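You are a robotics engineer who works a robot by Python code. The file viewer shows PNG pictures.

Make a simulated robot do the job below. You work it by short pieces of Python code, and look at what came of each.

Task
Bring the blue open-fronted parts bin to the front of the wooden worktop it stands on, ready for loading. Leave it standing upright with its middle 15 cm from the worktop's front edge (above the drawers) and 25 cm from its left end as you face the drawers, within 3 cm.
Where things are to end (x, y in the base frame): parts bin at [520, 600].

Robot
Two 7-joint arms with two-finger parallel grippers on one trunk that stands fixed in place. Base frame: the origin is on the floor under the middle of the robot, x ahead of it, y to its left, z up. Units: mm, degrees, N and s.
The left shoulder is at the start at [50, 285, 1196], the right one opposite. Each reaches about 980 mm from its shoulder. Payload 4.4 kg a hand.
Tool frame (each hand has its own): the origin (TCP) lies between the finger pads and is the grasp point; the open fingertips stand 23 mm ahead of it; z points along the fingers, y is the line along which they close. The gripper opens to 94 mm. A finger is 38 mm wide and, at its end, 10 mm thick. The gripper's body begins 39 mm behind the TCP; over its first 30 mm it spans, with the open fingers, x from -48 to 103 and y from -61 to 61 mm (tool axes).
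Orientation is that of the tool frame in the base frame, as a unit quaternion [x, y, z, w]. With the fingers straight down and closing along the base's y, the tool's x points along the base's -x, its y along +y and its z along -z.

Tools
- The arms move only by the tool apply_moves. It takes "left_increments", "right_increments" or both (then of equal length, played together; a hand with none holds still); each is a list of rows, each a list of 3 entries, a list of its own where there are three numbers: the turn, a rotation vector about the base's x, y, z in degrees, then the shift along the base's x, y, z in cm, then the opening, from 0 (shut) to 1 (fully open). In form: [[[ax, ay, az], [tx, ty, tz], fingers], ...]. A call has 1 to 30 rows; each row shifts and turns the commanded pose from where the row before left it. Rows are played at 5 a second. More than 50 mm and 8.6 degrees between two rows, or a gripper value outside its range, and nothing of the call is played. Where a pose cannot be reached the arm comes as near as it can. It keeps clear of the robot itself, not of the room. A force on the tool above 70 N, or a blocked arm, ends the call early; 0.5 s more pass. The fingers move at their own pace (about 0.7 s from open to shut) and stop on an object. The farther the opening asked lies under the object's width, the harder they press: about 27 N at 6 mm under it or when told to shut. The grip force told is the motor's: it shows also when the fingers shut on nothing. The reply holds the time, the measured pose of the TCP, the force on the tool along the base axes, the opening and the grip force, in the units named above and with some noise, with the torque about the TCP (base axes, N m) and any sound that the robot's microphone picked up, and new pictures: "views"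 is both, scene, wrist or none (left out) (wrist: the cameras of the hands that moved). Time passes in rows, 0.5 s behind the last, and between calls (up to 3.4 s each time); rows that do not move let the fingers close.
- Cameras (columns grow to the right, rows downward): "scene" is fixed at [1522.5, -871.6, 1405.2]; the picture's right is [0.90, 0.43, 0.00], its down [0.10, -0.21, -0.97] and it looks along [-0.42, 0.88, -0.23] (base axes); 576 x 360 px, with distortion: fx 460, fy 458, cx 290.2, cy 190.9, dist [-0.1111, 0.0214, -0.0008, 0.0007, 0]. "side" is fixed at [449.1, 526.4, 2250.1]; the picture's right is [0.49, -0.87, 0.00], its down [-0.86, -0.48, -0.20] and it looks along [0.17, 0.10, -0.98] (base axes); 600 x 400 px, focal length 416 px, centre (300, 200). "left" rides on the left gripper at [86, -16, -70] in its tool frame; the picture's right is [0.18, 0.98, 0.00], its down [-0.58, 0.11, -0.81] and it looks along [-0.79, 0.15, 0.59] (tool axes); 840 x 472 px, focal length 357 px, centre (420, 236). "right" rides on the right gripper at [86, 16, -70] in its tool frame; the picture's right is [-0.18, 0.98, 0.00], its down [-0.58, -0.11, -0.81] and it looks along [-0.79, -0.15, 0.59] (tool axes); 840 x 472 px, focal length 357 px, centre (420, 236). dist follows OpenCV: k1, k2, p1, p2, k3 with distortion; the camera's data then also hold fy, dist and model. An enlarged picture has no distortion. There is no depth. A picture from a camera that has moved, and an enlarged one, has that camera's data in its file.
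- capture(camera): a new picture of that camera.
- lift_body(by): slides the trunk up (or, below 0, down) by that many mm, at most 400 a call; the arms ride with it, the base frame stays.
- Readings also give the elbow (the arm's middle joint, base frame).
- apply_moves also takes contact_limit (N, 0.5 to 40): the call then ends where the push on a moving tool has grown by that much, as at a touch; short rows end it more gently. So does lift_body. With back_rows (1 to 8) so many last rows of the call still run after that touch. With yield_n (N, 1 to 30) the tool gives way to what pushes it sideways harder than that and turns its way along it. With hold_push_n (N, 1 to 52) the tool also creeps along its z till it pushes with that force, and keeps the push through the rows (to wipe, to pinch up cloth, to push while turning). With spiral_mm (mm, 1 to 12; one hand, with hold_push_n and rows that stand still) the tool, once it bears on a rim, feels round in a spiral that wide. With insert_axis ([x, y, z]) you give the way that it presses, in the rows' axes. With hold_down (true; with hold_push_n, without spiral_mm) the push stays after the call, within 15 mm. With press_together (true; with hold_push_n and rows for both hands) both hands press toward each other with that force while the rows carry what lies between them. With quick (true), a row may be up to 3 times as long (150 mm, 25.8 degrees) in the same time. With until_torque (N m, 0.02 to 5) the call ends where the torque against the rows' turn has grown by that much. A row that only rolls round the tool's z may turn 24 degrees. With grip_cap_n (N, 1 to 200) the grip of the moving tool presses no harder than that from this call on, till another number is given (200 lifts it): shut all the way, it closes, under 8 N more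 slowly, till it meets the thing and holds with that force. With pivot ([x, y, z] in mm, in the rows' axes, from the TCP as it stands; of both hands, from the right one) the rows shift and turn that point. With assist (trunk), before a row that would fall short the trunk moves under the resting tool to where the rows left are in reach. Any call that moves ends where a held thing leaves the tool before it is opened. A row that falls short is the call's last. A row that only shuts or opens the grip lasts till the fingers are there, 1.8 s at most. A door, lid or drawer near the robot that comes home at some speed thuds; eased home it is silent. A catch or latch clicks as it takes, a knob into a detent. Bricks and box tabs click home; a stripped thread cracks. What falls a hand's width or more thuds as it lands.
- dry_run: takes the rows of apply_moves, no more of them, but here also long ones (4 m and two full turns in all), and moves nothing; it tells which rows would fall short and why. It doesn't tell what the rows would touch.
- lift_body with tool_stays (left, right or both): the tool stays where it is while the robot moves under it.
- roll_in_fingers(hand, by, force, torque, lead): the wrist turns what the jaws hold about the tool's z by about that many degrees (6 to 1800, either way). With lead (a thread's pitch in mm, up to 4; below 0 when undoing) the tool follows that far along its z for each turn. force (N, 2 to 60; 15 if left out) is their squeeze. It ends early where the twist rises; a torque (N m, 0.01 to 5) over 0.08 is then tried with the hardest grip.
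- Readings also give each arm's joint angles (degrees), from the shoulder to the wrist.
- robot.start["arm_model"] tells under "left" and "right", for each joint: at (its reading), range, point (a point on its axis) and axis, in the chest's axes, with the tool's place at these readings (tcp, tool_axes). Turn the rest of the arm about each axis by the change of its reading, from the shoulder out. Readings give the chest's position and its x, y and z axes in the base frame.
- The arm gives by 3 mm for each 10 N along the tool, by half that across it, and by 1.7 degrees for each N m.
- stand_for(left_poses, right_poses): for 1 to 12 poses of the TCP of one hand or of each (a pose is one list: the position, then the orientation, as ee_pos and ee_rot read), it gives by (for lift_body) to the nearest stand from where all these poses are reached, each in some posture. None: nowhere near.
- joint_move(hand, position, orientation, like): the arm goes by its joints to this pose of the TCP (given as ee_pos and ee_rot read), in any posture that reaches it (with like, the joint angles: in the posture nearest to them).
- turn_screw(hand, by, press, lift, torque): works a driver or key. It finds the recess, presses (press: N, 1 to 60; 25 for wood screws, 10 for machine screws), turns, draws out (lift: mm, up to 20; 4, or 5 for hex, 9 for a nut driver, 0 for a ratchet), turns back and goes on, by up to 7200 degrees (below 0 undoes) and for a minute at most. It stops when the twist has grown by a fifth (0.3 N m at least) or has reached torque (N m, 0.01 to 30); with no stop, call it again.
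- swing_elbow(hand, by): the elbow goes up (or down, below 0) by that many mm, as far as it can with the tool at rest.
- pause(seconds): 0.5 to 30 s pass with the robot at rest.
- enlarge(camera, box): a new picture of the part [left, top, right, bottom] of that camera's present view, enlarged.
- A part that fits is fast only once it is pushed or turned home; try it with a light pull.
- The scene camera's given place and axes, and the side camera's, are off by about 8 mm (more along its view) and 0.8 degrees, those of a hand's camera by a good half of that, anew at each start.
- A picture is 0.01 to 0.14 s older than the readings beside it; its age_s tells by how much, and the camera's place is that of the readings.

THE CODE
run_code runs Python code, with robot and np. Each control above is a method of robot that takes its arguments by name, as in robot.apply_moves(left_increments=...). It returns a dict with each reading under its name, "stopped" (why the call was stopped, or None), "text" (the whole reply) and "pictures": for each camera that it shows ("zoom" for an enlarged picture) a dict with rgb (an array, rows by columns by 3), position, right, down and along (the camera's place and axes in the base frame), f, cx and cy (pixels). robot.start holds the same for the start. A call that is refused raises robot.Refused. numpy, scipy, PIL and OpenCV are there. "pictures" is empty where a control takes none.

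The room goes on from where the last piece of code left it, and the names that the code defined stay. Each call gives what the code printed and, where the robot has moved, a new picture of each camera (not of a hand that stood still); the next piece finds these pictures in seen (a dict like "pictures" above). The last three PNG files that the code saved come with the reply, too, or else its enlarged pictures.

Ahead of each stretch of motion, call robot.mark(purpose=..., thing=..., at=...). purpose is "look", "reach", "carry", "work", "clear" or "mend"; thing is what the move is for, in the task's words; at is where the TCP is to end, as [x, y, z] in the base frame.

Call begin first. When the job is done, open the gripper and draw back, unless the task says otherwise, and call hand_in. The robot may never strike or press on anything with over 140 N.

Request:
begin()

```text
The code runs in /workdir/runs/start0.
clock: 0.0
left_ee_pos: [340.5, 489.0, 1198.4]
left_ee_rot: [0.0, 1.0, 0.0, 0.0]
left_ft_force: [0.0, -1.0, -0.1]
left_moment: [0.03, -0.01, 0.02]
left_width: 94.0
left_gripper_force: 0.0
left_joint angles: [29.7, 115.1, -14.7, 128.7, 117.5, -89.3, 28.9]
left_elbow: [-22.7, 667.2, 1356.0]
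right_ee_pos: [510.6, 35.0, 1147.7]
right_ee_rot: [0.0, 1.0, 0.0, 0.0]
right_ft_force: [0.1, 0.2, 1.1]
right_moment: [-0.02, -0.02, -0.03]
right_width: 93.7
right_gripper_force: 0.0
right_joint angles: [89.1, 11.2, -73.2, 97.5, -88.7, 106.6, -93.6]
right_elbow: [468.6, -346.7, 1193.5]
trunk travel left (down, up): [-275.0, 288.0]
chest position: [0.2, -0.7, 1195.4]
chest axes: [[1.0, 0.0, 0.0], [0.0, 1.0, 0.0], [0.0, 0.0, 1.0]]
at 0 s; pictures: scene, right, left, side
```

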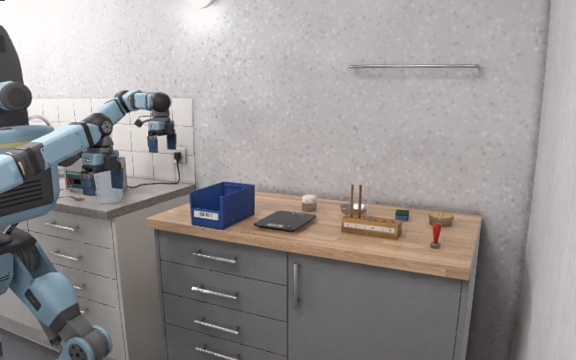

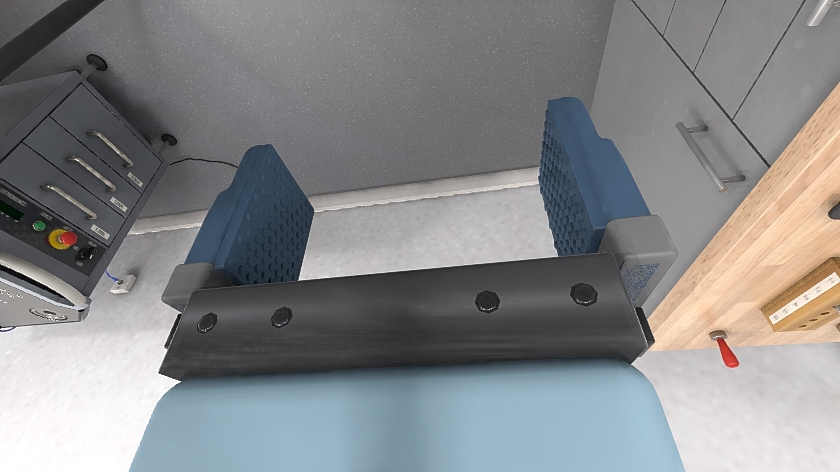

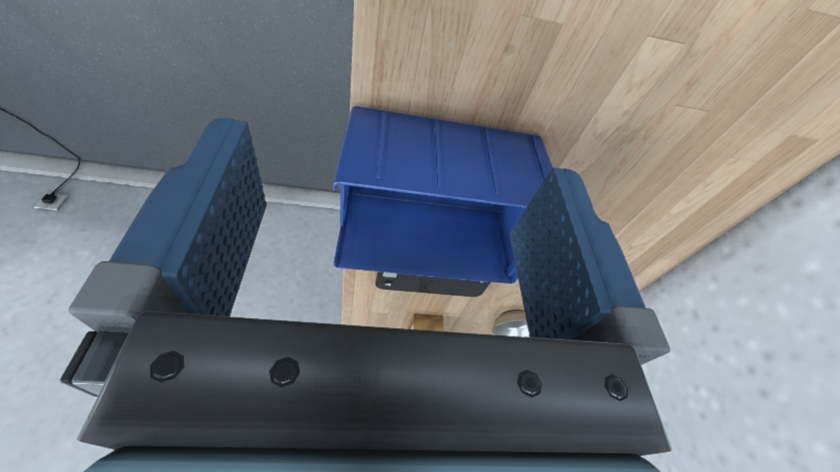

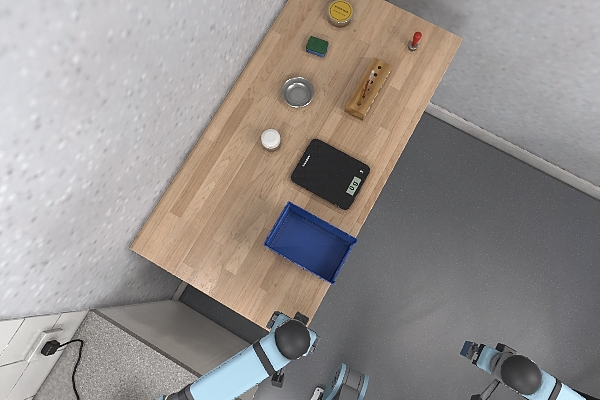

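```python
import numpy as np, cv2
from PIL import Image
S=robot.start
print(S.keys())
for k,p in S['pictures'].items():
    print(k,{a:(np.round(b,4).tolist() if a!='rgb' and not isinstance(b,str) else None) for a,b in p.items()})
z1=robot.enlarge(camera='side',box=[240,180,380,300])
z2=robot.enlarge(camera='scene',box=[140,160,330,260])
z3=robot.enlarge(camera='left',box=[300,80,600,320])
for i,z in enumerate([z1,z2,z3]):
    p=z['pictures']['zoom']
    print(p['rgb'].shape,{a:(np.round(b,4).tolist() if a!='rgb' and not isinstance(b,str) else None) for a,b in p.items()})
    Image.fromarray(p['rgb']).save(f'z{i}.png')
print(S['arm_model'])
```

```text
dict_keys(['stopped', 'text', 'clock', 'left_ee_pos', 'left_ee_rot', 'left_ft_force', 'left_moment', 'left_width', 'left_gripper_force', 'left_joint angles', 'left_elbow', 'right_ee_pos', 'right_ee_rot', 'right_ft_force', 'right_moment', 'right_width', 'right_gripper_force', 'right_joint angles', 'right_elbow', 'trunk travel left (down, up)', 'chest position', 'chest axes', 'pictures', 'arm_model'])
scene {'position': [1522.5, -871.6, 1405.2], 'right': [0.9005, 0.4348, 0.0], 'down': [0.1017, -0.2106, -0.9723], 'along': [-0.4228, 0.8755, -0.2339], 'f': 460.0, 'cx': 290.2, 'cy': 190.9, 'fy': 458.0, 'dist': [-0.1111, 0.0214, -0.0008, 0.0007, 0.0], 'model': None, 'age_s': 0.041, 'rgb': None}
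right {'position': [423.4, 49.0, 1217.1], 'right': [0.1854, 0.9827, -0.0008], 'down': [0.5818, -0.1092, 0.806], 'along': [0.7919, -0.1499, -0.5919], 'f': 357.1, 'cx': 420.0, 'cy': 236.0, 'age_s': 0.023, 'rgb': None}
left {'position': [254.5, 473.4, 1267.3], 'right': [-0.1844, 0.9828, -0.0003], 'down': [0.5824, 0.1096, 0.8055], 'along': [0.7917, 0.1484, -0.5926], 'f': 357.1, 'cx': 420.0, 'cy': 236.0, 'age_s': 0.03, 'rgb': None}
side {'position': [449.1, 526.4, 2250.1], 'right': [0.4893, -0.8721, 0.0], 'down': [-0.8551, -0.4798, -0.1964], 'along': [0.1713, 0.0961, -0.9805], 'f': 415.6, 'cx': 300.0, 'cy': 200.0, 'age_s': 0.026, 'rgb': None}
(400, 600, 3) {'position': [449.1, 526.4, 2250.1], 'right': [0.4893, -0.8721, 0.0], 'down': [-0.8551, -0.4798, -0.1964], 'along': [0.1713, 0.0961, -0.9805], 'f': 1385.3, 'cx': 266.7, 'cy': 66.7, 'age_s': 0.026, 'rgb': None}
(358, 576, 3) {'position': [1522.5, -871.6, 1405.2], 'right': [0.9005, 0.4348, 0.0], 'down': [0.1017, -0.2106, -0.9723], 'along': [-0.4228, 0.8755, -0.2339], 'f': 1376.4, 'cx': 456.4, 'cy': 120.5, 'age_s': 0.041, 'rgb': None}
(472, 840, 3) {'position': [254.5, 473.4, 1267.3], 'right': [-0.1844, 0.9828, -0.0003], 'down': [0.5824, 0.1096, 0.8055], 'along': [0.7917, 0.1484, -0.5926], 'f': 702.4, 'cx': 361.0, 'cy': 306.8, 'age_s': 0.03, 'rgb': None}
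{'left': {'at': [29.73, 115.07, -14.68, 128.72, 117.54, -89.34, 28.87], 'range': [[-66.0, 170.0], [-23.0, 147.0], [-147.0, 147.0], [2.0, 144.0], [-164.0, 164.0], [-115.0, 115.0], [-172.0, 172.0]], 'point': [[50.0, 209.4, 0.0], [50.0, 285.0, 0.0], [23.5, 399.1, 46.4], [-19.2, 667.6, 160.2], [101.6, 621.2, 168.0], [339.7, 489.9, 164.8], [339.7, 489.9, 109.8]], 'axis': [[0.0, -1.0, 0.0], [0.8684, 0.0, 0.4958], [0.2101, -0.9058, -0.368], [0.2143, 0.41, -0.8866], [-0.8757, 0.4828, 0.0115], [-0.4828, -0.8757, -0.0001], [-0.0001, -0.0001, 1.0]], 'slides': [False, False, False, False, False, False, False], 'tcp': [339.8, 489.9, 2.8], 'tool_axes': [[-1.0, 0.0001, -0.0001], [0.0001, 1.0, 0.0001], [0.0001, 0.0001, -1.0]]}, 'right': {'at': [89.14, 11.16, -73.22, 97.45, -88.65, 106.59, -93.63], 'range': [[-66.0, 170.0], [-23.0, 147.0], [-147.0, 147.0], [2.0, 144.0], [-164.0, 164.0], [-115.0, 115.0], [-172.0, 172.0]], 'point': [[50.0, -209.4, 0.0], [50.0, -285.0, 0.0], [173.6, -309.4, -1.9], [465.8, -347.5, -0.5], [493.5, -226.4, 36.5], [510.1, 33.7, 114.1], [510.0, 33.7, 59.1]], 'axis': [[0.0, -1.0, 0.0], [-0.015, 0.0, -0.9999], [0.981, -0.1935, -0.0148], [-0.0414, -0.2832, 0.9582], [0.0607, 0.9565, 0.2853], [-0.998, 0.0634, 0.0001], [-0.0001, -0.0001, -1.0]], 'slides': [False, False, False, False, False, False, False], 'tcp': [510.0, 33.7, -47.9], 'tool_axes': [[-1.0, 0.0001, 0.0001], [0.0001, 1.0, -0.0001], [-0.0001, -0.0001, -1.0]]}}
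at 0 s; pictures: z0.png, z1.png, z2.png
```

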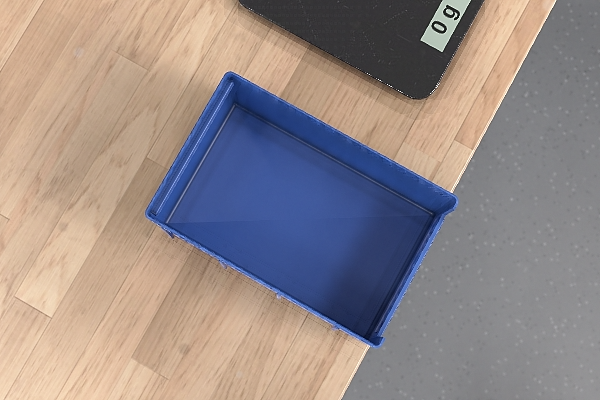

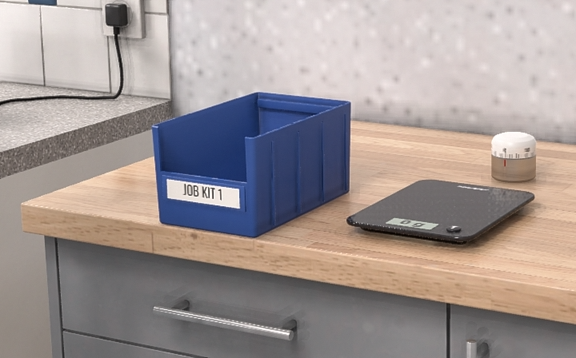

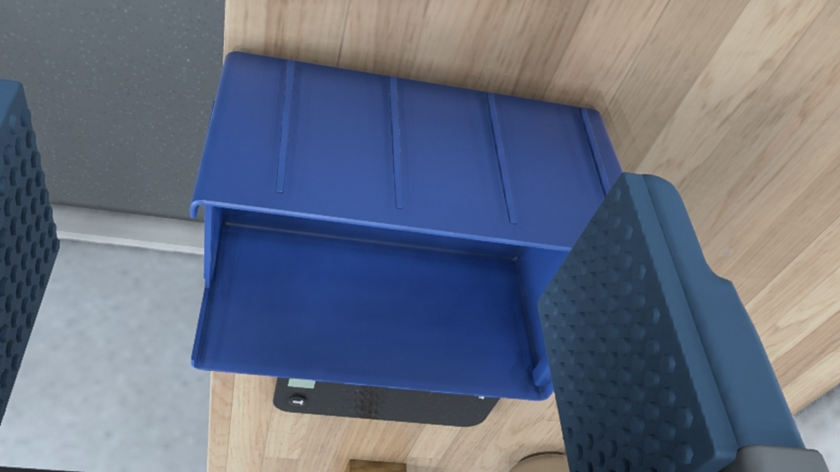

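```python
def ray(p,uv):
    u,v=uv
    if 'dist' in p and p.get('dist') is not None:
        K=np.array([[p['f'],0,p['cx']],[0,p.get('fy',p['f']),p['cy']],[0,0,1.]])
        x,y=cv2.undistortPoints(np.array([[[u,v]]],float),K,np.array(p['dist'])).ravel()
    else:
        x=(u-p['cx'])/p['f']; y=(v-p['cy'])/p.get('fy',p['f'])
    d=x*np.array(p['right'])+y*np.array(p['down'])+np.array(p['along'])
    return np.array(p['position'],float),d/np.linalg.norm(d)
def tri(*obs):
    A=np.zeros((3,3));b=np.zeros(3);R=[]
    for p,uv in obs:
        o,d=ray(p,uv);M=np.eye(3)-np.outer(d,d);A+=M;b+=M@o;R.append((o,M))
    X=np.linalg.solve(A,b)
    return X.round(1),[round(float(np.linalg.norm(M@(X-o))),1) for o,M in R]
def onz(p,uv,z):
    o,d=ray(p,uv);return (o+d*(z-o[2])/d[2]).round(1)
def proj(p,X):
    d=np.array(X,float)-np.array(p['position'])
    x,y,z=d@np.array(p['right']),d@np.array(p['down']),d@np.array(p['along'])
    return np.array([p['cx']+p['f']*x/z,p['cy']+p.get('fy',p['f'])*y/z])
Zs,Zc,Zl=[z['pictures']['zoom'] for z in (z1,z2,z3)]
print('FLtop',tri((Zs,(380,346)),(Zc,(153,127)),(Zl,(192,205))))
print('FRtop',tri((Zs,(458,203)),(Zc,(250,138)),(Zl,(193,366))))
print('BRtop',tri((Zs,(229,71)),(Zc,(350,102)),(Zl,(548,398))))
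print('BLtop',tri((Zs,(146,214)),(Zc,(258,92))))
print('FLbot',tri((Zc,(161,222)),(Zl,(229,53))))
P=S['pictures']
print('table FR',tri((P['side'],(462,38)),(P['scene'],(470,272))))
for z in (850,860,870,880,890,900):
    print(z,'side BL',onz(P['side'],(130,249),z),'FR',onz(P['side'],(462,38),z),'scene FL',onz(Zc,(22,204),z),'left edge',onz(Zl,(225,10),z),onz(Zl,(209,450),z),onz(Zl,(229,53),z),onz(Zl,(598,109),z))
z4=robot.enlarge(camera='side',box=[110,200,410,400])
z5=robot.enlarge(camera='scene',box=[175,170,275,235])
Image.fromarray(z4['pictures']['zoom']['rgb']).save('z4.png')
Image.fromarray(z5['pictures']['zoom']['rgb']).save('z5.png')
```

```text
FLtop (array([ 497.8,  434. , 1018. ]), [5.7, 16.2, 15.0])
FRtop (array([ 638.3,  433.9, 1022.5]), [4.7, 18.0, 15.7])
BRtop (array([ 638.4,  669.7, 1020.7]), [7.2, 21.7, 16.4])
BLtop (array([ 487.7,  671. , 1004.2]), [10.2, 10.2])
FLbot (array([502.6, 432.9, 893.9]), [13.4, 13.4])
table FR (array([1477.3,  436.7,  886.5]), [17.1, 17.1])
850 side BL [ 268.2 1079.2  850. ] FR [1526.1  438.4  850. ] scene FL [194.  503.7 850. ] left edge [514.5 433.9 850. ] [1180.4  432.5  850. ] [545.4 437.6 850. ] [542.4 702.1 850. ]
860 side BL [ 269.5 1075.2  860. ] FR [1518.4  439.   860. ] scene FL [217.9 478.9 860. ] left edge [508.3 434.9 860. ] [1158.2  433.5  860. ] [538.4 438.4 860. ] [535.5 696.6 860. ]
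870 side BL [ 270.8 1071.3  870. ] FR [1510.7  439.7  870. ] scene FL [241.8 454.1 870. ] left edge [502.1 435.8 870. ] [1136.   434.5  870. ] [531.4 439.3 870. ] [528.6 691.1 870. ]
880 side BL [ 272.1 1067.3  880. ] FR [1503.   440.3  880. ] scene FL [265.8 429.4 880. ] left edge [495.8 436.8 880. ] [1113.8  435.5  880. ] [524.5 440.1 880. ] [521.7 685.7 880. ]
890 side BL [ 273.4 1063.4  890. ] FR [1495.3  440.9  890. ] scene FL [289.7 404.6 890. ] left edge [489.6 437.7 890. ] [1091.6  436.5  890. ] [517.5 441.  890. ] [514.8 680.2 890. ]
900 side BL [ 274.7 1059.4  900. ] FR [1487.6  441.5  900. ] scene FL [313.6 379.8 900. ] left edge [483.4 438.7 900. ] [1069.5  437.4  900. ] [510.5 441.9 900. ] [507.9 674.7 900. ]
at 0 s; pictures: z4.png, z5.png
```

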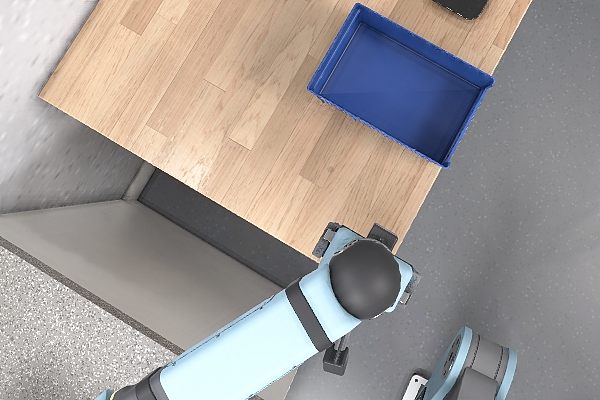

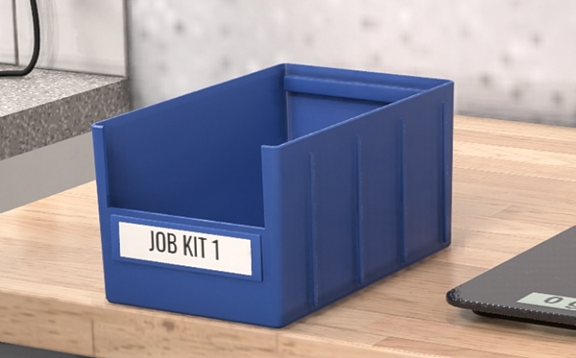

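```python
def zoom(cam,box,name):
    p=robot.enlarge(camera=cam,box=box)['pictures']['zoom']
    Image.fromarray(p['rgb']).save(name+'.png')
    print(name,p['rgb'].shape,p['f'],p['cx'],p['cy'],p['position'])
    return p
A1=zoom('left',[320,95,460,200],'a1')
A2=zoom('left',[440,110,580,290],'a2')
A3=zoom('left',[320,170,460,330],'a3')
```

```text
a1 (472, 840, 3) 1605.4 554.9 633.8 [ 254.5  473.4 1267.3]
a2 (472, 840, 3) 936.5 184.0 330.4 [ 254.5  473.4 1267.3]
a3 (472, 840, 3) 1053.6 508.5 194.7 [ 254.5  473.4 1267.3]
at 0 s; pictures: a1.png, a2.png, a3.png
```

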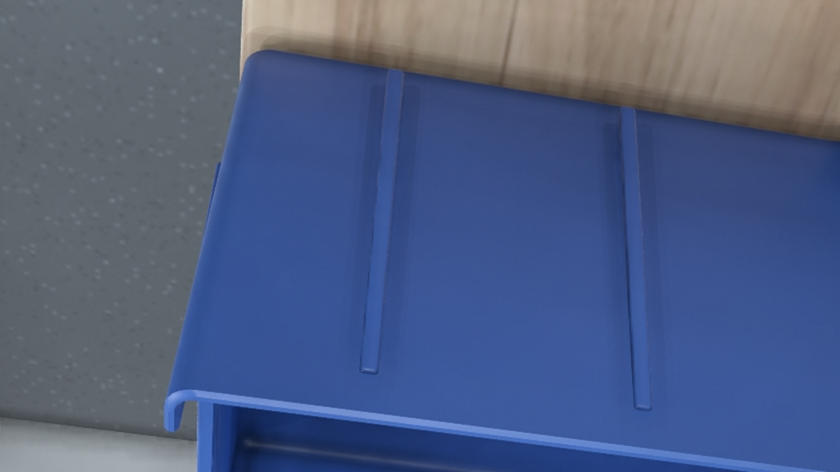

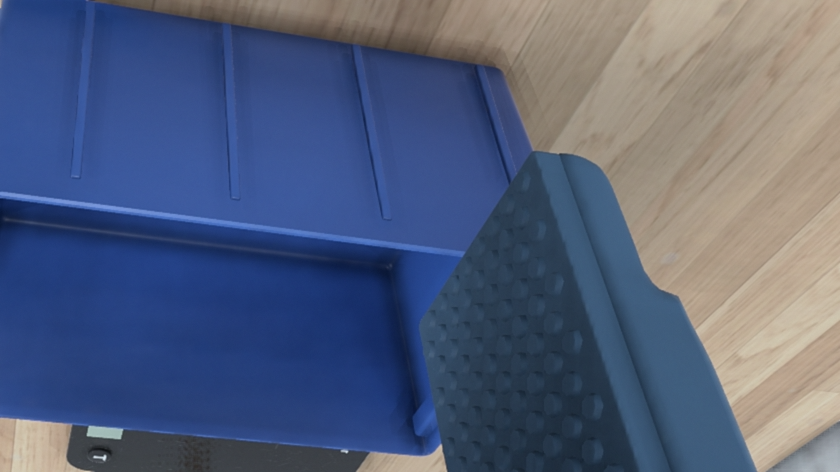

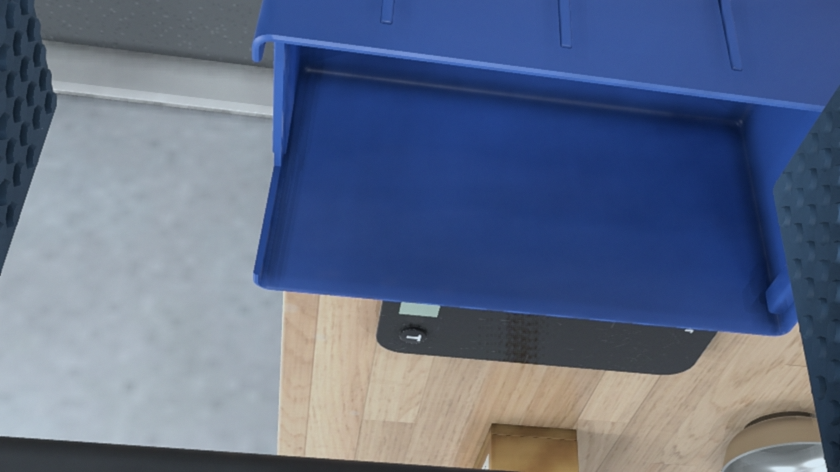

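```python
B1=zoom('side',[255,195,365,290],'b1')
B2=zoom('scene',[60,90,200,230],'b2')
B3=zoom('side',[440,320,560,400],'b3')
```

```text
b1 (400, 600, 3) 1749.9 257.9 21.1 [ 449.1  526.4 2250.1]
b2 (358, 576, 3) 1134.2 693.5 258.2 [1522.5 -871.6 1405.2]
b3 (400, 600, 3) 2078.0 -700.0 -600.0 [ 449.1  526.4 2250.1]
at 0 s; pictures: b1.png, b2.png, b3.png
```

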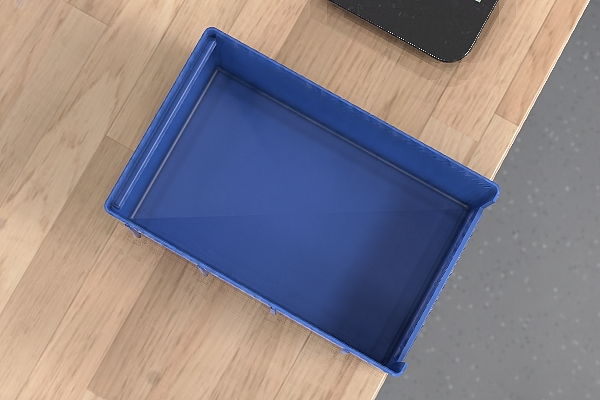

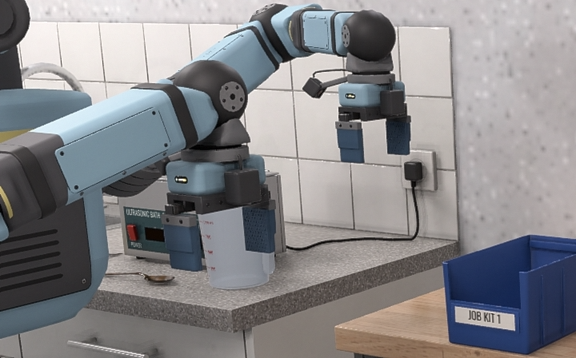

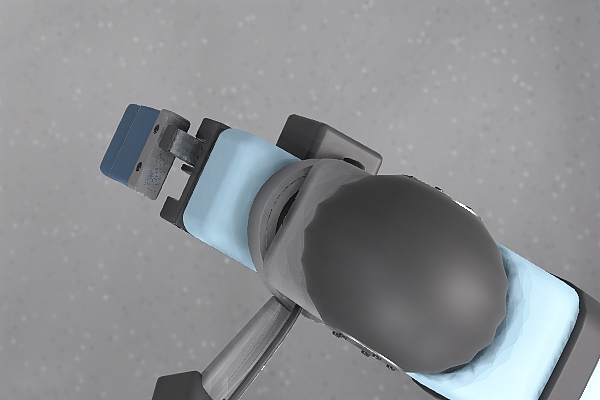

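```python
from scipy.optimize import least_squares
from scipy.spatial.transform import Rotation as Rot
Z4=z4['pictures']['zoom'];Z5=z5['pictures']['zoom']
def adj(p,e):
    R=Rot.from_rotvec(np.radians(e[3:])).as_matrix()
    q=dict(p);q['position']=np.array(p['position'])+e[:3]
    for k in('right','down','along'):q[k]=R@np.array(p[k])
    return q
def binpt(b,zt,sx,sy,top):
    x,y,yaw,W,L,H=b;c,s=np.cos(np.radians(yaw)),np.sin(np.radians(yaw))
    return np.array([x+c*sx*W/2-s*sy*L/2,y+s*sx*W/2+c*sy*L/2,zt+H*top])
binobs=[('side',B1,(103,209),(-1,1,1)),('side',B1,(211,25),(1,1,1)),('side',B1,(502,186),(1,-1,1)),('side',B1,(399,378),(-1,-1,1)),
('scene',Z5,(91,123),(-1,-1,1)),('scene',Z5,(274,147),(1,-1,1)),('scene',Z5,(456,81),(1,1,1)),('scene',Z5,(282,63),(-1,1,1)),('scene',Z5,(104,301),(-1,-1,0)),('scene',Z5,(281,330),(1,-1,0)),('scene',Z5,(453,244),(1,1,0)),
('left',A1,(170,388),(-1,-1,1)),('left',A1,(247,44),(-1,-1,0)),('left',A3,(252,288),(1,-1,1)),('left',A3,(790,337),(1,1,1)),('left',A2,(503,67),(-1,1,0))]
known=[('scene',B2,(352,162),(340.3,489.3-52,1175.4)),('scene',B2,(399,153),(340.3,489.3+52,1175.4)),('scene',B2,(186,269),(510.4,34.5-52,1124.7)),('scene',B2,(261,252),(510.4,34.5+52,1124.7)),('side',B3,(114,138),(510.4,34.5+57,1128))]
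front=[('left',A1,(244,10)),('left',A3,(284,300)),('left',A3,(280,450)),('side',B1,(586,5)),('side',B1,(495,175)),('side',B1,(377,398)),('side',P['side'],(462,38))]
leftend=[('side',Z4,(40,96)),('side',Z4,(316,261))]
ci={'side':0,'scene':1,'left':2}
def res(v,show=False):
    E=v[:18].reshape(3,6);b=v[18:24];zt,yf,xl,tyaw=v[24:28];r=[]
    for k,s in zip(range(3),(1,1,.55)):
        r+=list(E[k,:3]/(6*s))+list(E[k,3:]/(.55*s))
    for c,p,uv,w in binobs:
        r+=list((proj(adj(p,E[ci[c]]),binpt(b,zt,*w))-uv)/2.5)
    for c,p,uv,X in known:
        r+=list((proj(adj(p,E[ci[c]]),X)-uv)/(2.5 if c=='scene' else 6))
    t=np.tan(np.radians(tyaw))
    def oz(p,uv):
        o,d=ray(p,uv);return o+d*(zt-o[2])/d[2]
    for c,p,uv in front:
        X=oz(adj(p,E[ci[c]]),uv);r.append((X[1]-yf-t*(X[0]-xl))/2)
    for c,p,uv in leftend:
        X=oz(adj(p,E[ci[c]]),uv);r.append((X[0]-xl+t*(X[1]-yf))/2)
    r+=list((proj(adj(Zc,E[1]),[xl,yf,zt])-(21,204))/2)
    r.append(tyaw/1.0)
    return np.array(r)
v0=np.r_[np.zeros(18),570,555,0,145,235,125,890,445,270,0]
sol=least_squares(res,v0);v=sol.x
sd=np.sqrt(np.diag(np.linalg.inv(sol.jac.T@sol.jac)))
np.set_printoptions(suppress=True,precision=2,linewidth=150)
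print(v[:18].reshape(3,6));print('bin',v[18:24],sd[18:24]);print('table',v[24:],sd[24:]);print(sol.fun)
```

```text
[[-0.03  0.14 -8.33  0.15  0.07  0.06]
 [ 2.13  1.66  3.2   0.75  0.34 -0.43]
 [-0.64  3.88  1.16 -0.05  0.82  0.14]]
bin [565.38 560.25   0.07 146.1  231.53 123.05] [2.15 2.41 0.25 1.05 1.28 1.02]
table [911.08 443.52 277.28   0.15] [2.32 2.63 2.98 0.25]
[-0.    0.02 -1.39  0.28  0.12  0.12  0.36  0.28  0.53  1.36  0.62 -0.79 -0.19  1.18  0.35 -0.17  2.7   0.45  0.69 -0.34 -0.63  0.69 -0.4   0.61
  0.56 -0.86  0.02  0.87  0.57 -0.03 -1.03 -0.45  0.53 -0.13 -1.66  0.38  0.2  -0.05  1.28 -0.18  0.65  1.39 -1.79 -1.26  2.19 -0.81 -2.66 -0.15
  2.52  0.3   0.1   0.   -0.43  0.34  0.66  0.01 -0.19 -0.54 -0.83 -0.22  0.21 -0.36  0.07 -0.02  0.06 -0.27  0.52  0.89 -0.88  0.13 -0.7   0.15]
at 0 s; pictures: none, as the robot has not moved
```

```python
E=v[:18].reshape(3,6)
def onx(p,uv,x):
    o,d=ray(p,uv);return (o+d*(x-o[0])/d[0]).round(1)
xw=v[18]-v[21]/2
for uv in [(76,177),(235,198),(386,218),(92,3),(227,26),(356,46),(482,66)]:
    print(uv,onx(adj(A2,E[2]),uv,xw-2))
print('front',v[19]-v[22]/2,'back',v[19]+v[22]/2,'rim',v[24]+v[23],'wall',xw)
for ang in (90,-90):
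    r=robot.dry_run(left_increments=[[[0,0,ang],[15.4,8.0,-10.0],0.6],[[0,0,0],[0,0,-9.0],0.6],[[0,0,0],[-4.5,4,2],0.6]])
    print(ang,r['text'])
```

```text
(76, 177) [ 490.3  483.4 1022.8]
(235, 198) [ 490.3  541.6 1022.4]
(386, 218) [ 490.3  599.9 1022.1]
(92, 3) [490.3 482.9 916.9]
(227, 26) [490.3 541.8 917.4]
(356, 46) [490.3 600.6 916.6]
(482, 66) [490.3 660.6 916. ]
front 444.48677697801617 back 676.0177670665539 rim 1034.1336587224748 wall 492.33408845469245
90 every row is in reach
-90 every row is in reach
at 0 s; pictures: scene, side
```

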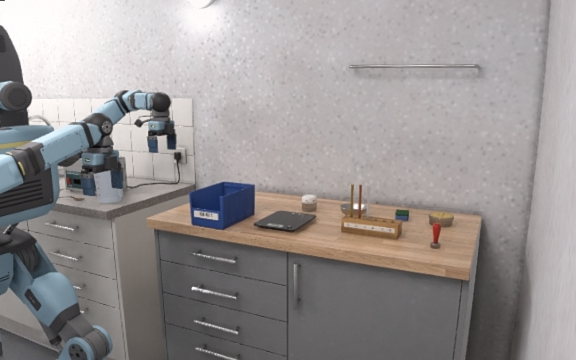

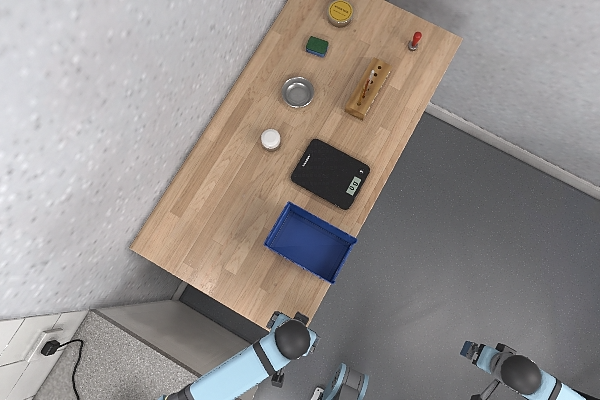

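```python
def prof(n,ramp=2):
    w=np.ones(n)
    for i in range(ramp):
        w[i]=w[-1-i]=(i+1)/(ramp+1)
    return w/w.sum()
def rows(d_mm,rot,n,g0,g1=None,ramp=2):
    g1=g0 if g1 is None else g1
    w=prof(n,ramp);c=np.cumsum(w)
    return [[(np.array(rot,float)*a).tolist(),(np.array(d_mm,float)*a/10).tolist(),float(g0+(g1-g0)*b)] for a,b in zip(w,c)]
cmd=np.array([340.2,489.3,1198.3])
tgt=np.array([494.,571.,1090.])
robot.mark(purpose='reach',thing='blue parts bin',at=[494,571,1015])
r=robot.apply_moves(left_increments=rows(tgt-cmd,[0,0,-90],13,1.0,0.6),views='both')
cmd=tgt;print(r['text'])
```

```text
clock: 3.1
left_ee_pos: [493.7, 571.5, 1089.5]
left_ee_rot: [0.709, 0.705, -0.002, -0.001]
left_ft_force: [-0.6, 0.4, -0.6]
left_moment: [-0.03, 0.02, 0.03]
left_width: 56.1
left_gripper_force: 0.0
left_joint angles: [-20.3, 107.9, 15.4, 105.0, 105.0, -80.4, -71.0]
left_elbow: [114.4, 683.0, 1310.4]
right_ee_pos: [510.5, 35.1, 1147.8]
right_ee_rot: [0.0, 1.0, 0.0, 0.0]
right_ft_force: [-0.3, 0.0, 0.0]
right_moment: [-0.04, -0.03, -0.03]
right_width: 93.7
right_gripper_force: 0.0
right_joint angles: [89.1, 11.2, -73.2, 97.5, -88.7, 106.6, -93.6]
right_elbow: [466.0, -347.1, 1193.5]
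left joints allow a turn about the tool's z of: [100.0, -270.0]
trunk travel left (down, up): [-275.0, 288.0]
chest position: [0.1, -0.5, 1195.5]
chest axes: [[1.0, -0.0001, 0.0001], [0.0001, 1.0, -0.0002], [-0.0001, 0.0002, 1.0]]
at 3 s; pictures: scene, left, side
```

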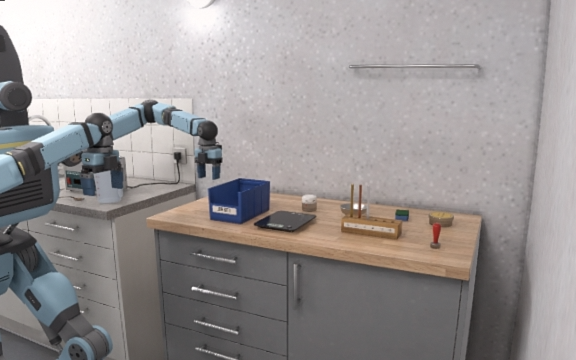

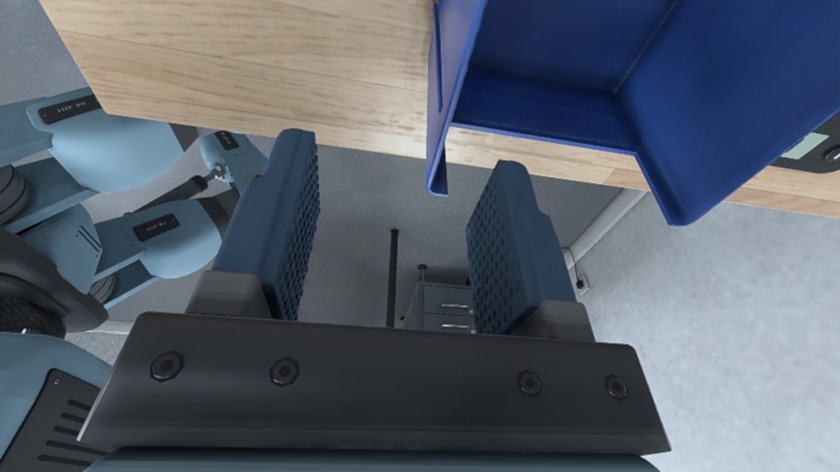

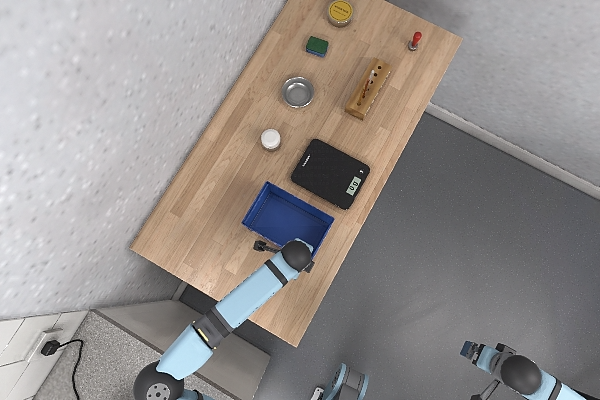

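```python
C1=zoom('side',[232,172,342,267],'c1')
C2=zoom('scene',[180,140,300,235],'c2')
C3=robot.capture(camera='left')['pictures']['left'];Image.fromarray(C3['rgb']).save('c3.png')
print({k:C3[k] for k in C3 if k!='rgb'})
```

```text
c1 (400, 600, 3) 1749.9 354.7 117.9 [ 449.1  526.4 2250.1]
c2 (358, 576, 3) 1713.7 476.6 191.8 [1522.5 -871.6 1405.2]
{'position': array([ 477.9,  656.4, 1159.4]), 'right': array([ 0.98,  0.18, -0.  ]), 'down': array([ 0.11, -0.58,  0.81]), 'along': array([ 0.14, -0.79, -0.59]), 'f': 357.1, 'cx': 420.0, 'cy': 236.0, 'age_s': 0.023}
at 3 s; pictures: c1.png, c2.png, c3.png
```

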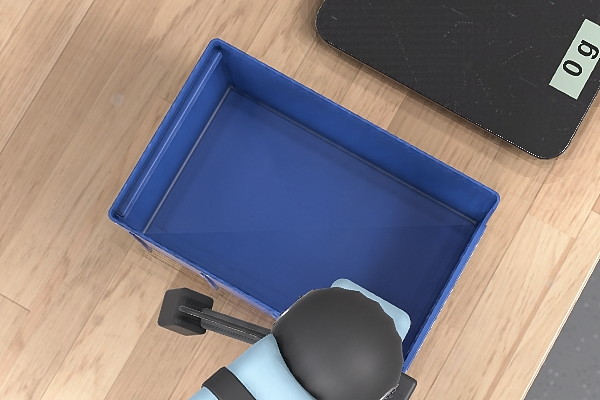

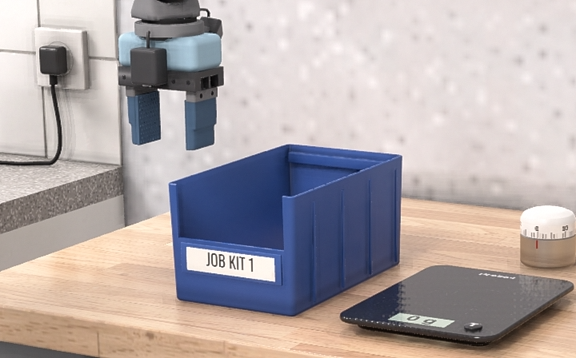

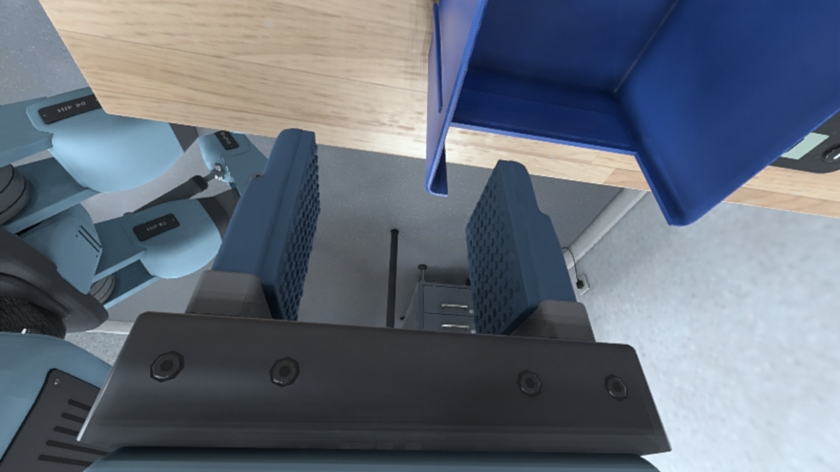

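```python
def adjc(p,e):
    M=np.array([p['right'],p['down'],p['along']]).T
    return adj(p,np.r_[M@e[:3],M@e[3:]])
binobs2=[('side',C1,(106,215),(-1,1,1)),('side',C1,(215,35),(1,1,1)),('side',C1,(502,195),(1,-1,1)),
('scene',C2,(167,183),(-1,-1,1)),('scene',C2,(291,198),(1,-1,1)),('scene',C2,(404,155),(1,1,1)),('scene',C2,(287,144),(-1,1,1)),('scene',C2,(176,298),(-1,-1,0)),('scene',C2,(294,317),(1,-1,0)),('scene',C2,(400,262),(1,1,0)),
('left',C3,(426,194),(-1,-1,1)),('left',C3,(688,227),(1,-1,1))]
known2=known+[('scene',C2,(145,142),(493.7-33,571.5,1066.5)),('scene',C2,(200,147),(493.7+33,571.5,1066.5))]
front2=front+[('left',C3,(200,127)),('left',C3,(400,155)),('left',C3,(600,184)),('left',C3,(800,212))]
leftend2=leftend+[('left',C3,(42,5))]
corner=[('scene',Zc,(21,204)),('left',C3,(105,113)),('side',seen['side'],(297,347))]
def res2(v):
    E=v[:18].reshape(3,6);b=v[18:24];zt,yf,xl,tyaw=v[24:28];b2=np.r_[v[28:31],b[3:]];r=[]
    for k,s in zip(range(3),(1,1,.55)):
        r+=list(E[k,:3]/(6*s))+list(E[k,3:]/(.6*s))
    for bb,oo in((b,binobs),(b2,binobs2)):
      for c,p,uv,w in oo:
        r+=list((proj(adjc(p,E[ci[c]]),binpt(bb,zt,*w))-uv)/(4 if p is A1 else 2.5))
    for c,p,uv,X in known2:
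        r+=list((proj(adjc(p,E[ci[c]]),X)-uv)/(2.5 if c=='scene' else 6))
    t=np.tan(np.radians(tyaw))
    def oz(p,uv):
        o,d=ray(p,uv);return o+d*(zt-o[2])/d[2]
    for c,p,uv in front2:
        X=oz(adjc(p,E[ci[c]]),uv);r.append((X[1]-yf-t*(X[0]-xl))/2)
    for c,p,uv in leftend2:
        X=oz(adjc(p,E[ci[c]]),uv);r.append((X[0]-xl+t*(X[1]-yf))/2)
    for c,p,uv in corner:
        r+=list((proj(adjc(p,E[ci[c]]),[xl,yf,zt])-uv)/(1 if c=='side' else 2))
    r.append(tyaw/1.0)
    return np.array(r)
sol=least_squares(res2,np.r_[np.zeros(18),v[18:28],575,645,0]);v2=sol.x
sd=np.sqrt(np.diag(np.linalg.inv(sol.jac.T@sol.jac)))
print(v2[:18].reshape(3,6));print('bin',v2[18:24],sd[18:24]);print('table',v2[24:28],sd[24:28]);print('bin now',v2[28:],sd[28:]);print(sol.fun)
E2=v2[:18].reshape(3,6);zt=v2[24];rim=zt+v2[23]
for uv in [(441,150),(463,70),(484,2)]: print('left wall rim',onz(adjc(C3,E2[2]),uv,rim))
for uv in [(700,217),(770,165),(836,115)]: print('right wall rim',onz(adjc(C3,E2[2]),uv,rim))
```

```text
[[ 1.   -0.06  7.52 -0.12 -0.45 -0.07]
 [ 2.23 -2.8   0.45  0.88  0.42  0.08]
 [ 6.41 -3.36 -0.92  0.44  0.41  0.06]]
bin [562.29 563.96   0.04 146.38 231.82 123.45] [0.99 1.12 0.25 0.88 1.05 0.86]
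table [911.19 448.44 272.     0.15] [1.63 1.21 1.46 0.22]
bin now [584.32 651.27   0.08] [1.2  1.42 0.38]
[ 0.17 -0.01  1.25 -0.19 -0.75 -0.12  0.37 -0.47  0.08  1.47  0.7   0.13  1.94 -1.02 -0.28  1.33  1.23  0.19  0.52 -0.66 -0.61  0.3  -0.34  0.5
  0.34 -0.89 -0.01  0.64  0.48 -0.29 -1.11 -0.53  0.5  -0.19 -1.72  0.23  0.1  -0.21  1.2  -0.18 -0.04  1.85 -1.87 -1.56  1.51 -0.03 -2.52  0.18
  3.12 -0.14  1.26  0.01 -0.01  0.79 -0.02 -0.01  0.4   0.05  0.25 -0.48 -0.98 -0.15  0.18 -0.12 -1.34  0.74  0.2   0.19  1.02  0.4   0.67 -1.21
 -0.42 -0.96  0.21  0.3  -0.31  0.64  0.74  0.26 -0.09 -0.28  0.43 -0.33  0.81  0.07 -0.05  0.17 -0.1  -0.29  0.38 -0.41 -0.46 -0.97  0.74  0.05
  0.28 -0.05  0.22  1.   -0.27  0.11  0.02 -0.97  0.76  0.42 -0.36  0.2   0.15]
left wall rim [ 511.8  561.4 1034.6]
left wall rim [ 511.2  597.7 1034.6]
left wall rim [ 511.5  619.6 1034.6]
right wall rim [ 659.4  542.5 1034.6]
right wall rim [ 661.   580.5 1034.6]
right wall rim [ 661.6  607.2 1034.6]
at 3 s; pictures: none, as the robot has not moved
```

```python
tgt=np.array([512.5,662.,1075.])
robot.mark(purpose='reach',thing='blue parts bin',at=[512.5,662,1017])
r=robot.apply_moves(left_increments=rows(tgt-cmd,[0,0,0],6,0.6),views='both')
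cmd=tgt;print(r['text'])
D3=r['pictures']['left']
b2=np.r_[v2[28:31],v2[21:24]]
for w in [(-1,-1,1),(1,-1,1)]: print(w,proj(adjc(D3,E2[2]),binpt(b2,zt,*w)))
for w in [(-1,1,1),(1,1,1),(1,-1,1)]: print('side',w,proj(adjc(r['pictures']['side'],E2[0]),binpt(b2,zt,*w)))
```

```text
clock: 4.7
left_ee_pos: [510.7, 662.4, 1076.3]
left_ee_rot: [0.708, 0.707, -0.001, -0.002]
left_ft_force: [0.4, 0.6, -0.7]
left_moment: [-0.01, 0.0, -0.01]
left_width: 56.1
left_gripper_force: 0.1
left_joint angles: [-23.6, 106.4, 14.8, 92.3, 104.8, -80.3, -83.7]
left_elbow: [115.0, 688.0, 1301.4]
right_ee_pos: [510.7, 35.2, 1147.7]
right_ee_rot: [0.0, 1.0, 0.0, 0.0]
right_ft_force: [0.7, -0.1, 0.7]
right_moment: [0.02, -0.01, 0.01]
right_width: 93.7
right_gripper_force: 0.2
right_joint angles: [89.1, 11.2, -73.2, 97.5, -88.7, 106.6, -93.6]
right_elbow: [468.0, -348.3, 1194.9]
left joints allow a turn about the tool's z of: [90.0, -280.0]
trunk travel left (down, up): [-275.0, 288.0]
chest position: [0.2, -0.5, 1195.5]
chest axes: [[1.0, 0.0, 0.0], [0.0, 1.0, -0.0002], [0.0, 0.0002, 1.0]]
(-1, -1, 1) [371.74 298.38]
(1, -1, 1) [574.54 315.11]
Traceback (most recent call last):
  File "code10", line 9, in <module>
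    for w in [(-1,1,1),(1,1,1),(1,-1,1)]: print('side',w,proj(adjc(r['pictures']['side'],E2[0]),binpt(b2,zt,*w)))
                                                                   ~~~~~~~~~~~~~^^^^^^^^
KeyError: 'side'
at 5 s; pictures: scene, left, side
```

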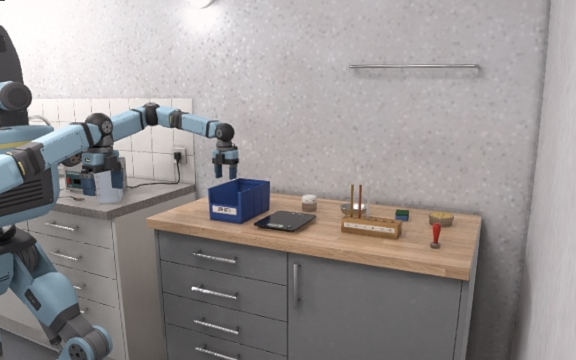

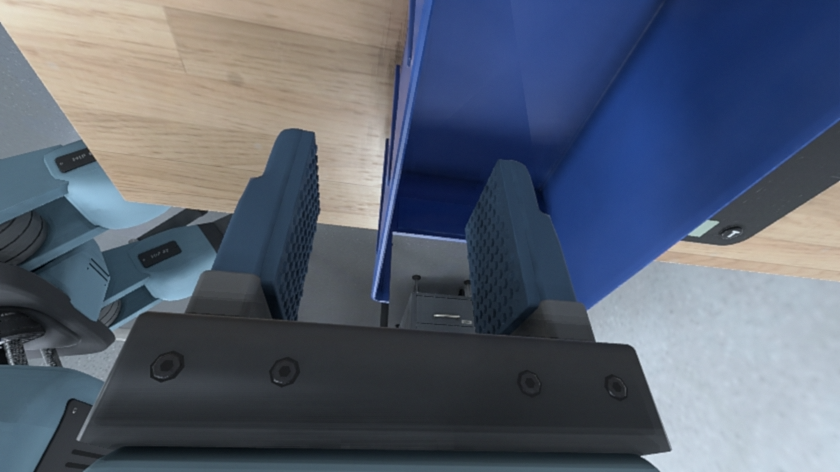

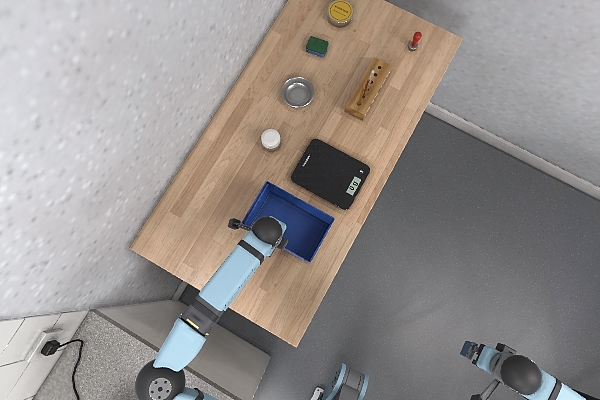

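```python
tgt=np.array([513.,662.,1016.])
robot.mark(purpose='reach',thing='blue parts bin',at=tgt.tolist())
R=rows(tgt-cmd,[0,0,0],6,0.6,0.35)+[[[0,0,0],[0,0,0],0.0]]*3
r=robot.apply_moves(left_increments=R,views='both')
cmd=tgt;print(r['text'])
```

```text
clock: 7.5
left_ee_pos: [511.9, 662.0, 1018.4]
left_ee_rot: [0.708, 0.706, 0.005, 0.004]
left_ft_force: [-1.3, 0.7, 0.7]
left_mean force: [0.59, -0.51, 1.18]
left_moment: [0.04, -0.41, 0.0]
left_width: 3.2
left_gripper_force: 27.0
left_joint angles: [-30.1, 105.8, 14.6, 92.6, 103.3, -72.7, -83.4]
left_elbow: [122.5, 686.0, 1290.1]
right_ee_pos: [510.5, 34.9, 1147.8]
right_ee_rot: [0.0, 1.0, 0.0, 0.0]
right_ft_force: [-0.9, 0.3, -0.1]
right_mean force: [0.12, -0.3, 0.03]
right_moment: [0.01, 0.04, 0.04]
right_width: 93.7
right_gripper_force: 0.1
right_joint angles: [89.1, 11.2, -73.2, 97.5, -88.7, 106.6, -93.6]
right_elbow: [468.0, -348.3, 1194.9]
left joints allow a turn about the tool's z of: [90.0, -290.0]
trunk travel left (down, up): [-275.0, 288.0]
chest position: [-0.0, -0.9, 1195.5]
chest axes: [[1.0, 0.0, 0.0002], [0.0, 1.0, 0.0002], [-0.0002, -0.0002, 1.0]]
at 8 s; pictures: scene, left, side
```

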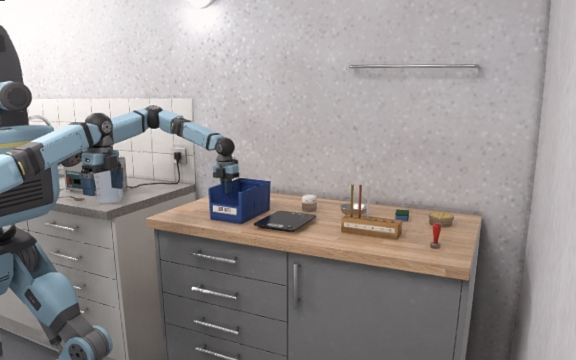

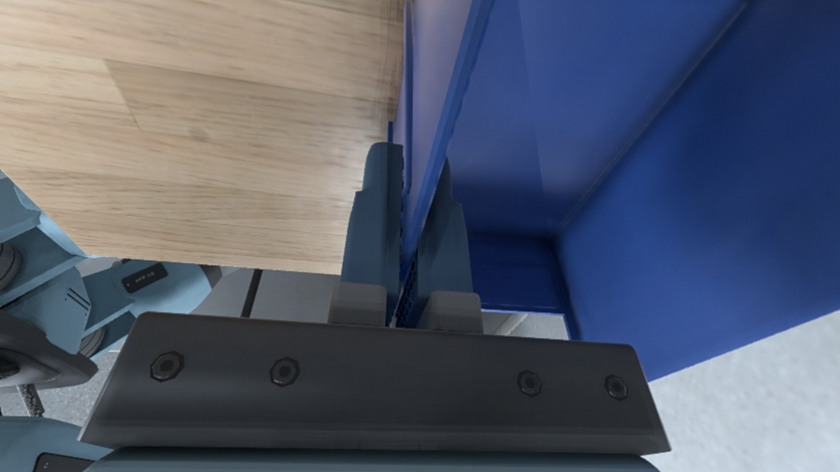

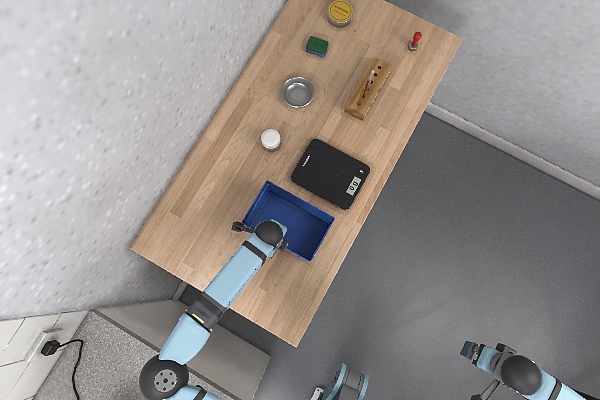

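```python
g=cmd.copy()
d=np.array([520.5-v2[28],599.5-v2[29],0.])
place=g+d;print(place)
robot.mark(purpose='carry',thing='blue parts bin',at=place.round(1).tolist())
s=np.array([0,0,0,.04,.14,.30,.50,.70,.86,.96,1.0])
h=np.array([3,9,17,23,26,27,27,26,24,21,18.])
pts=np.vstack([g,g+np.outer(s,d)+np.outer(h,[0,0,1])])
R=[[[0,0,0],(q/10).tolist(),0.0] for q in np.diff(pts,axis=0)]
r=robot.apply_moves(left_increments=R,views='both')
cmd=pts[-1];print(r['text'])
F1=zoom('scene',[160,140,280,240],'f1')
F2=zoom('side',[232,190,362,300],'f2')
```

```text
[ 449.18  610.23 1016.  ]
clock: 10.0
left_ee_pos: [446.4, 611.1, 1035.0]
left_ee_rot: [0.707, 0.707, -0.002, -0.001]
left_ft_force: [-0.5, 0.3, -3.7]
left_moment: [-0.03, 0.23, -0.01]
left_width: 3.2
left_gripper_force: 27.2
left_joint angles: [-9.7, 83.1, 15.6, 108.1, 85.4, -97.9, -73.7]
left_elbow: [62.3, 705.1, 1146.9]
right_ee_pos: [510.9, 35.3, 1147.6]
right_ee_rot: [0.0, 1.0, 0.0, 0.0]
right_ft_force: [0.7, -0.7, -0.3]
right_moment: [0.0, -0.02, 0.01]
right_width: 93.7
right_gripper_force: 0.0
right_joint angles: [89.3, 11.1, -73.1, 97.4, -88.5, 106.7, -93.6]
right_elbow: [467.2, -346.7, 1196.2]
left joints allow a turn about the tool's z of: [90.0, -250.0]
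trunk travel left (down, up): [-275.0, 288.0]
chest position: [0.6, -0.2, 1193.9]
chest axes: [[1.0, 0.0, -0.0003], [0.0, 1.0, -0.0003], [0.0003, 0.0003, 1.0]]
f1 (358, 576, 3) 1624.4 538.5 182.1 [1522.5 -871.6 1405.2]
f2 (400, 600, 3) 1511.3 310.9 36.4 [ 449.1  526.4 2250.1]
at 10 s; pictures: scene, left, side, f1.png, f2.png
```

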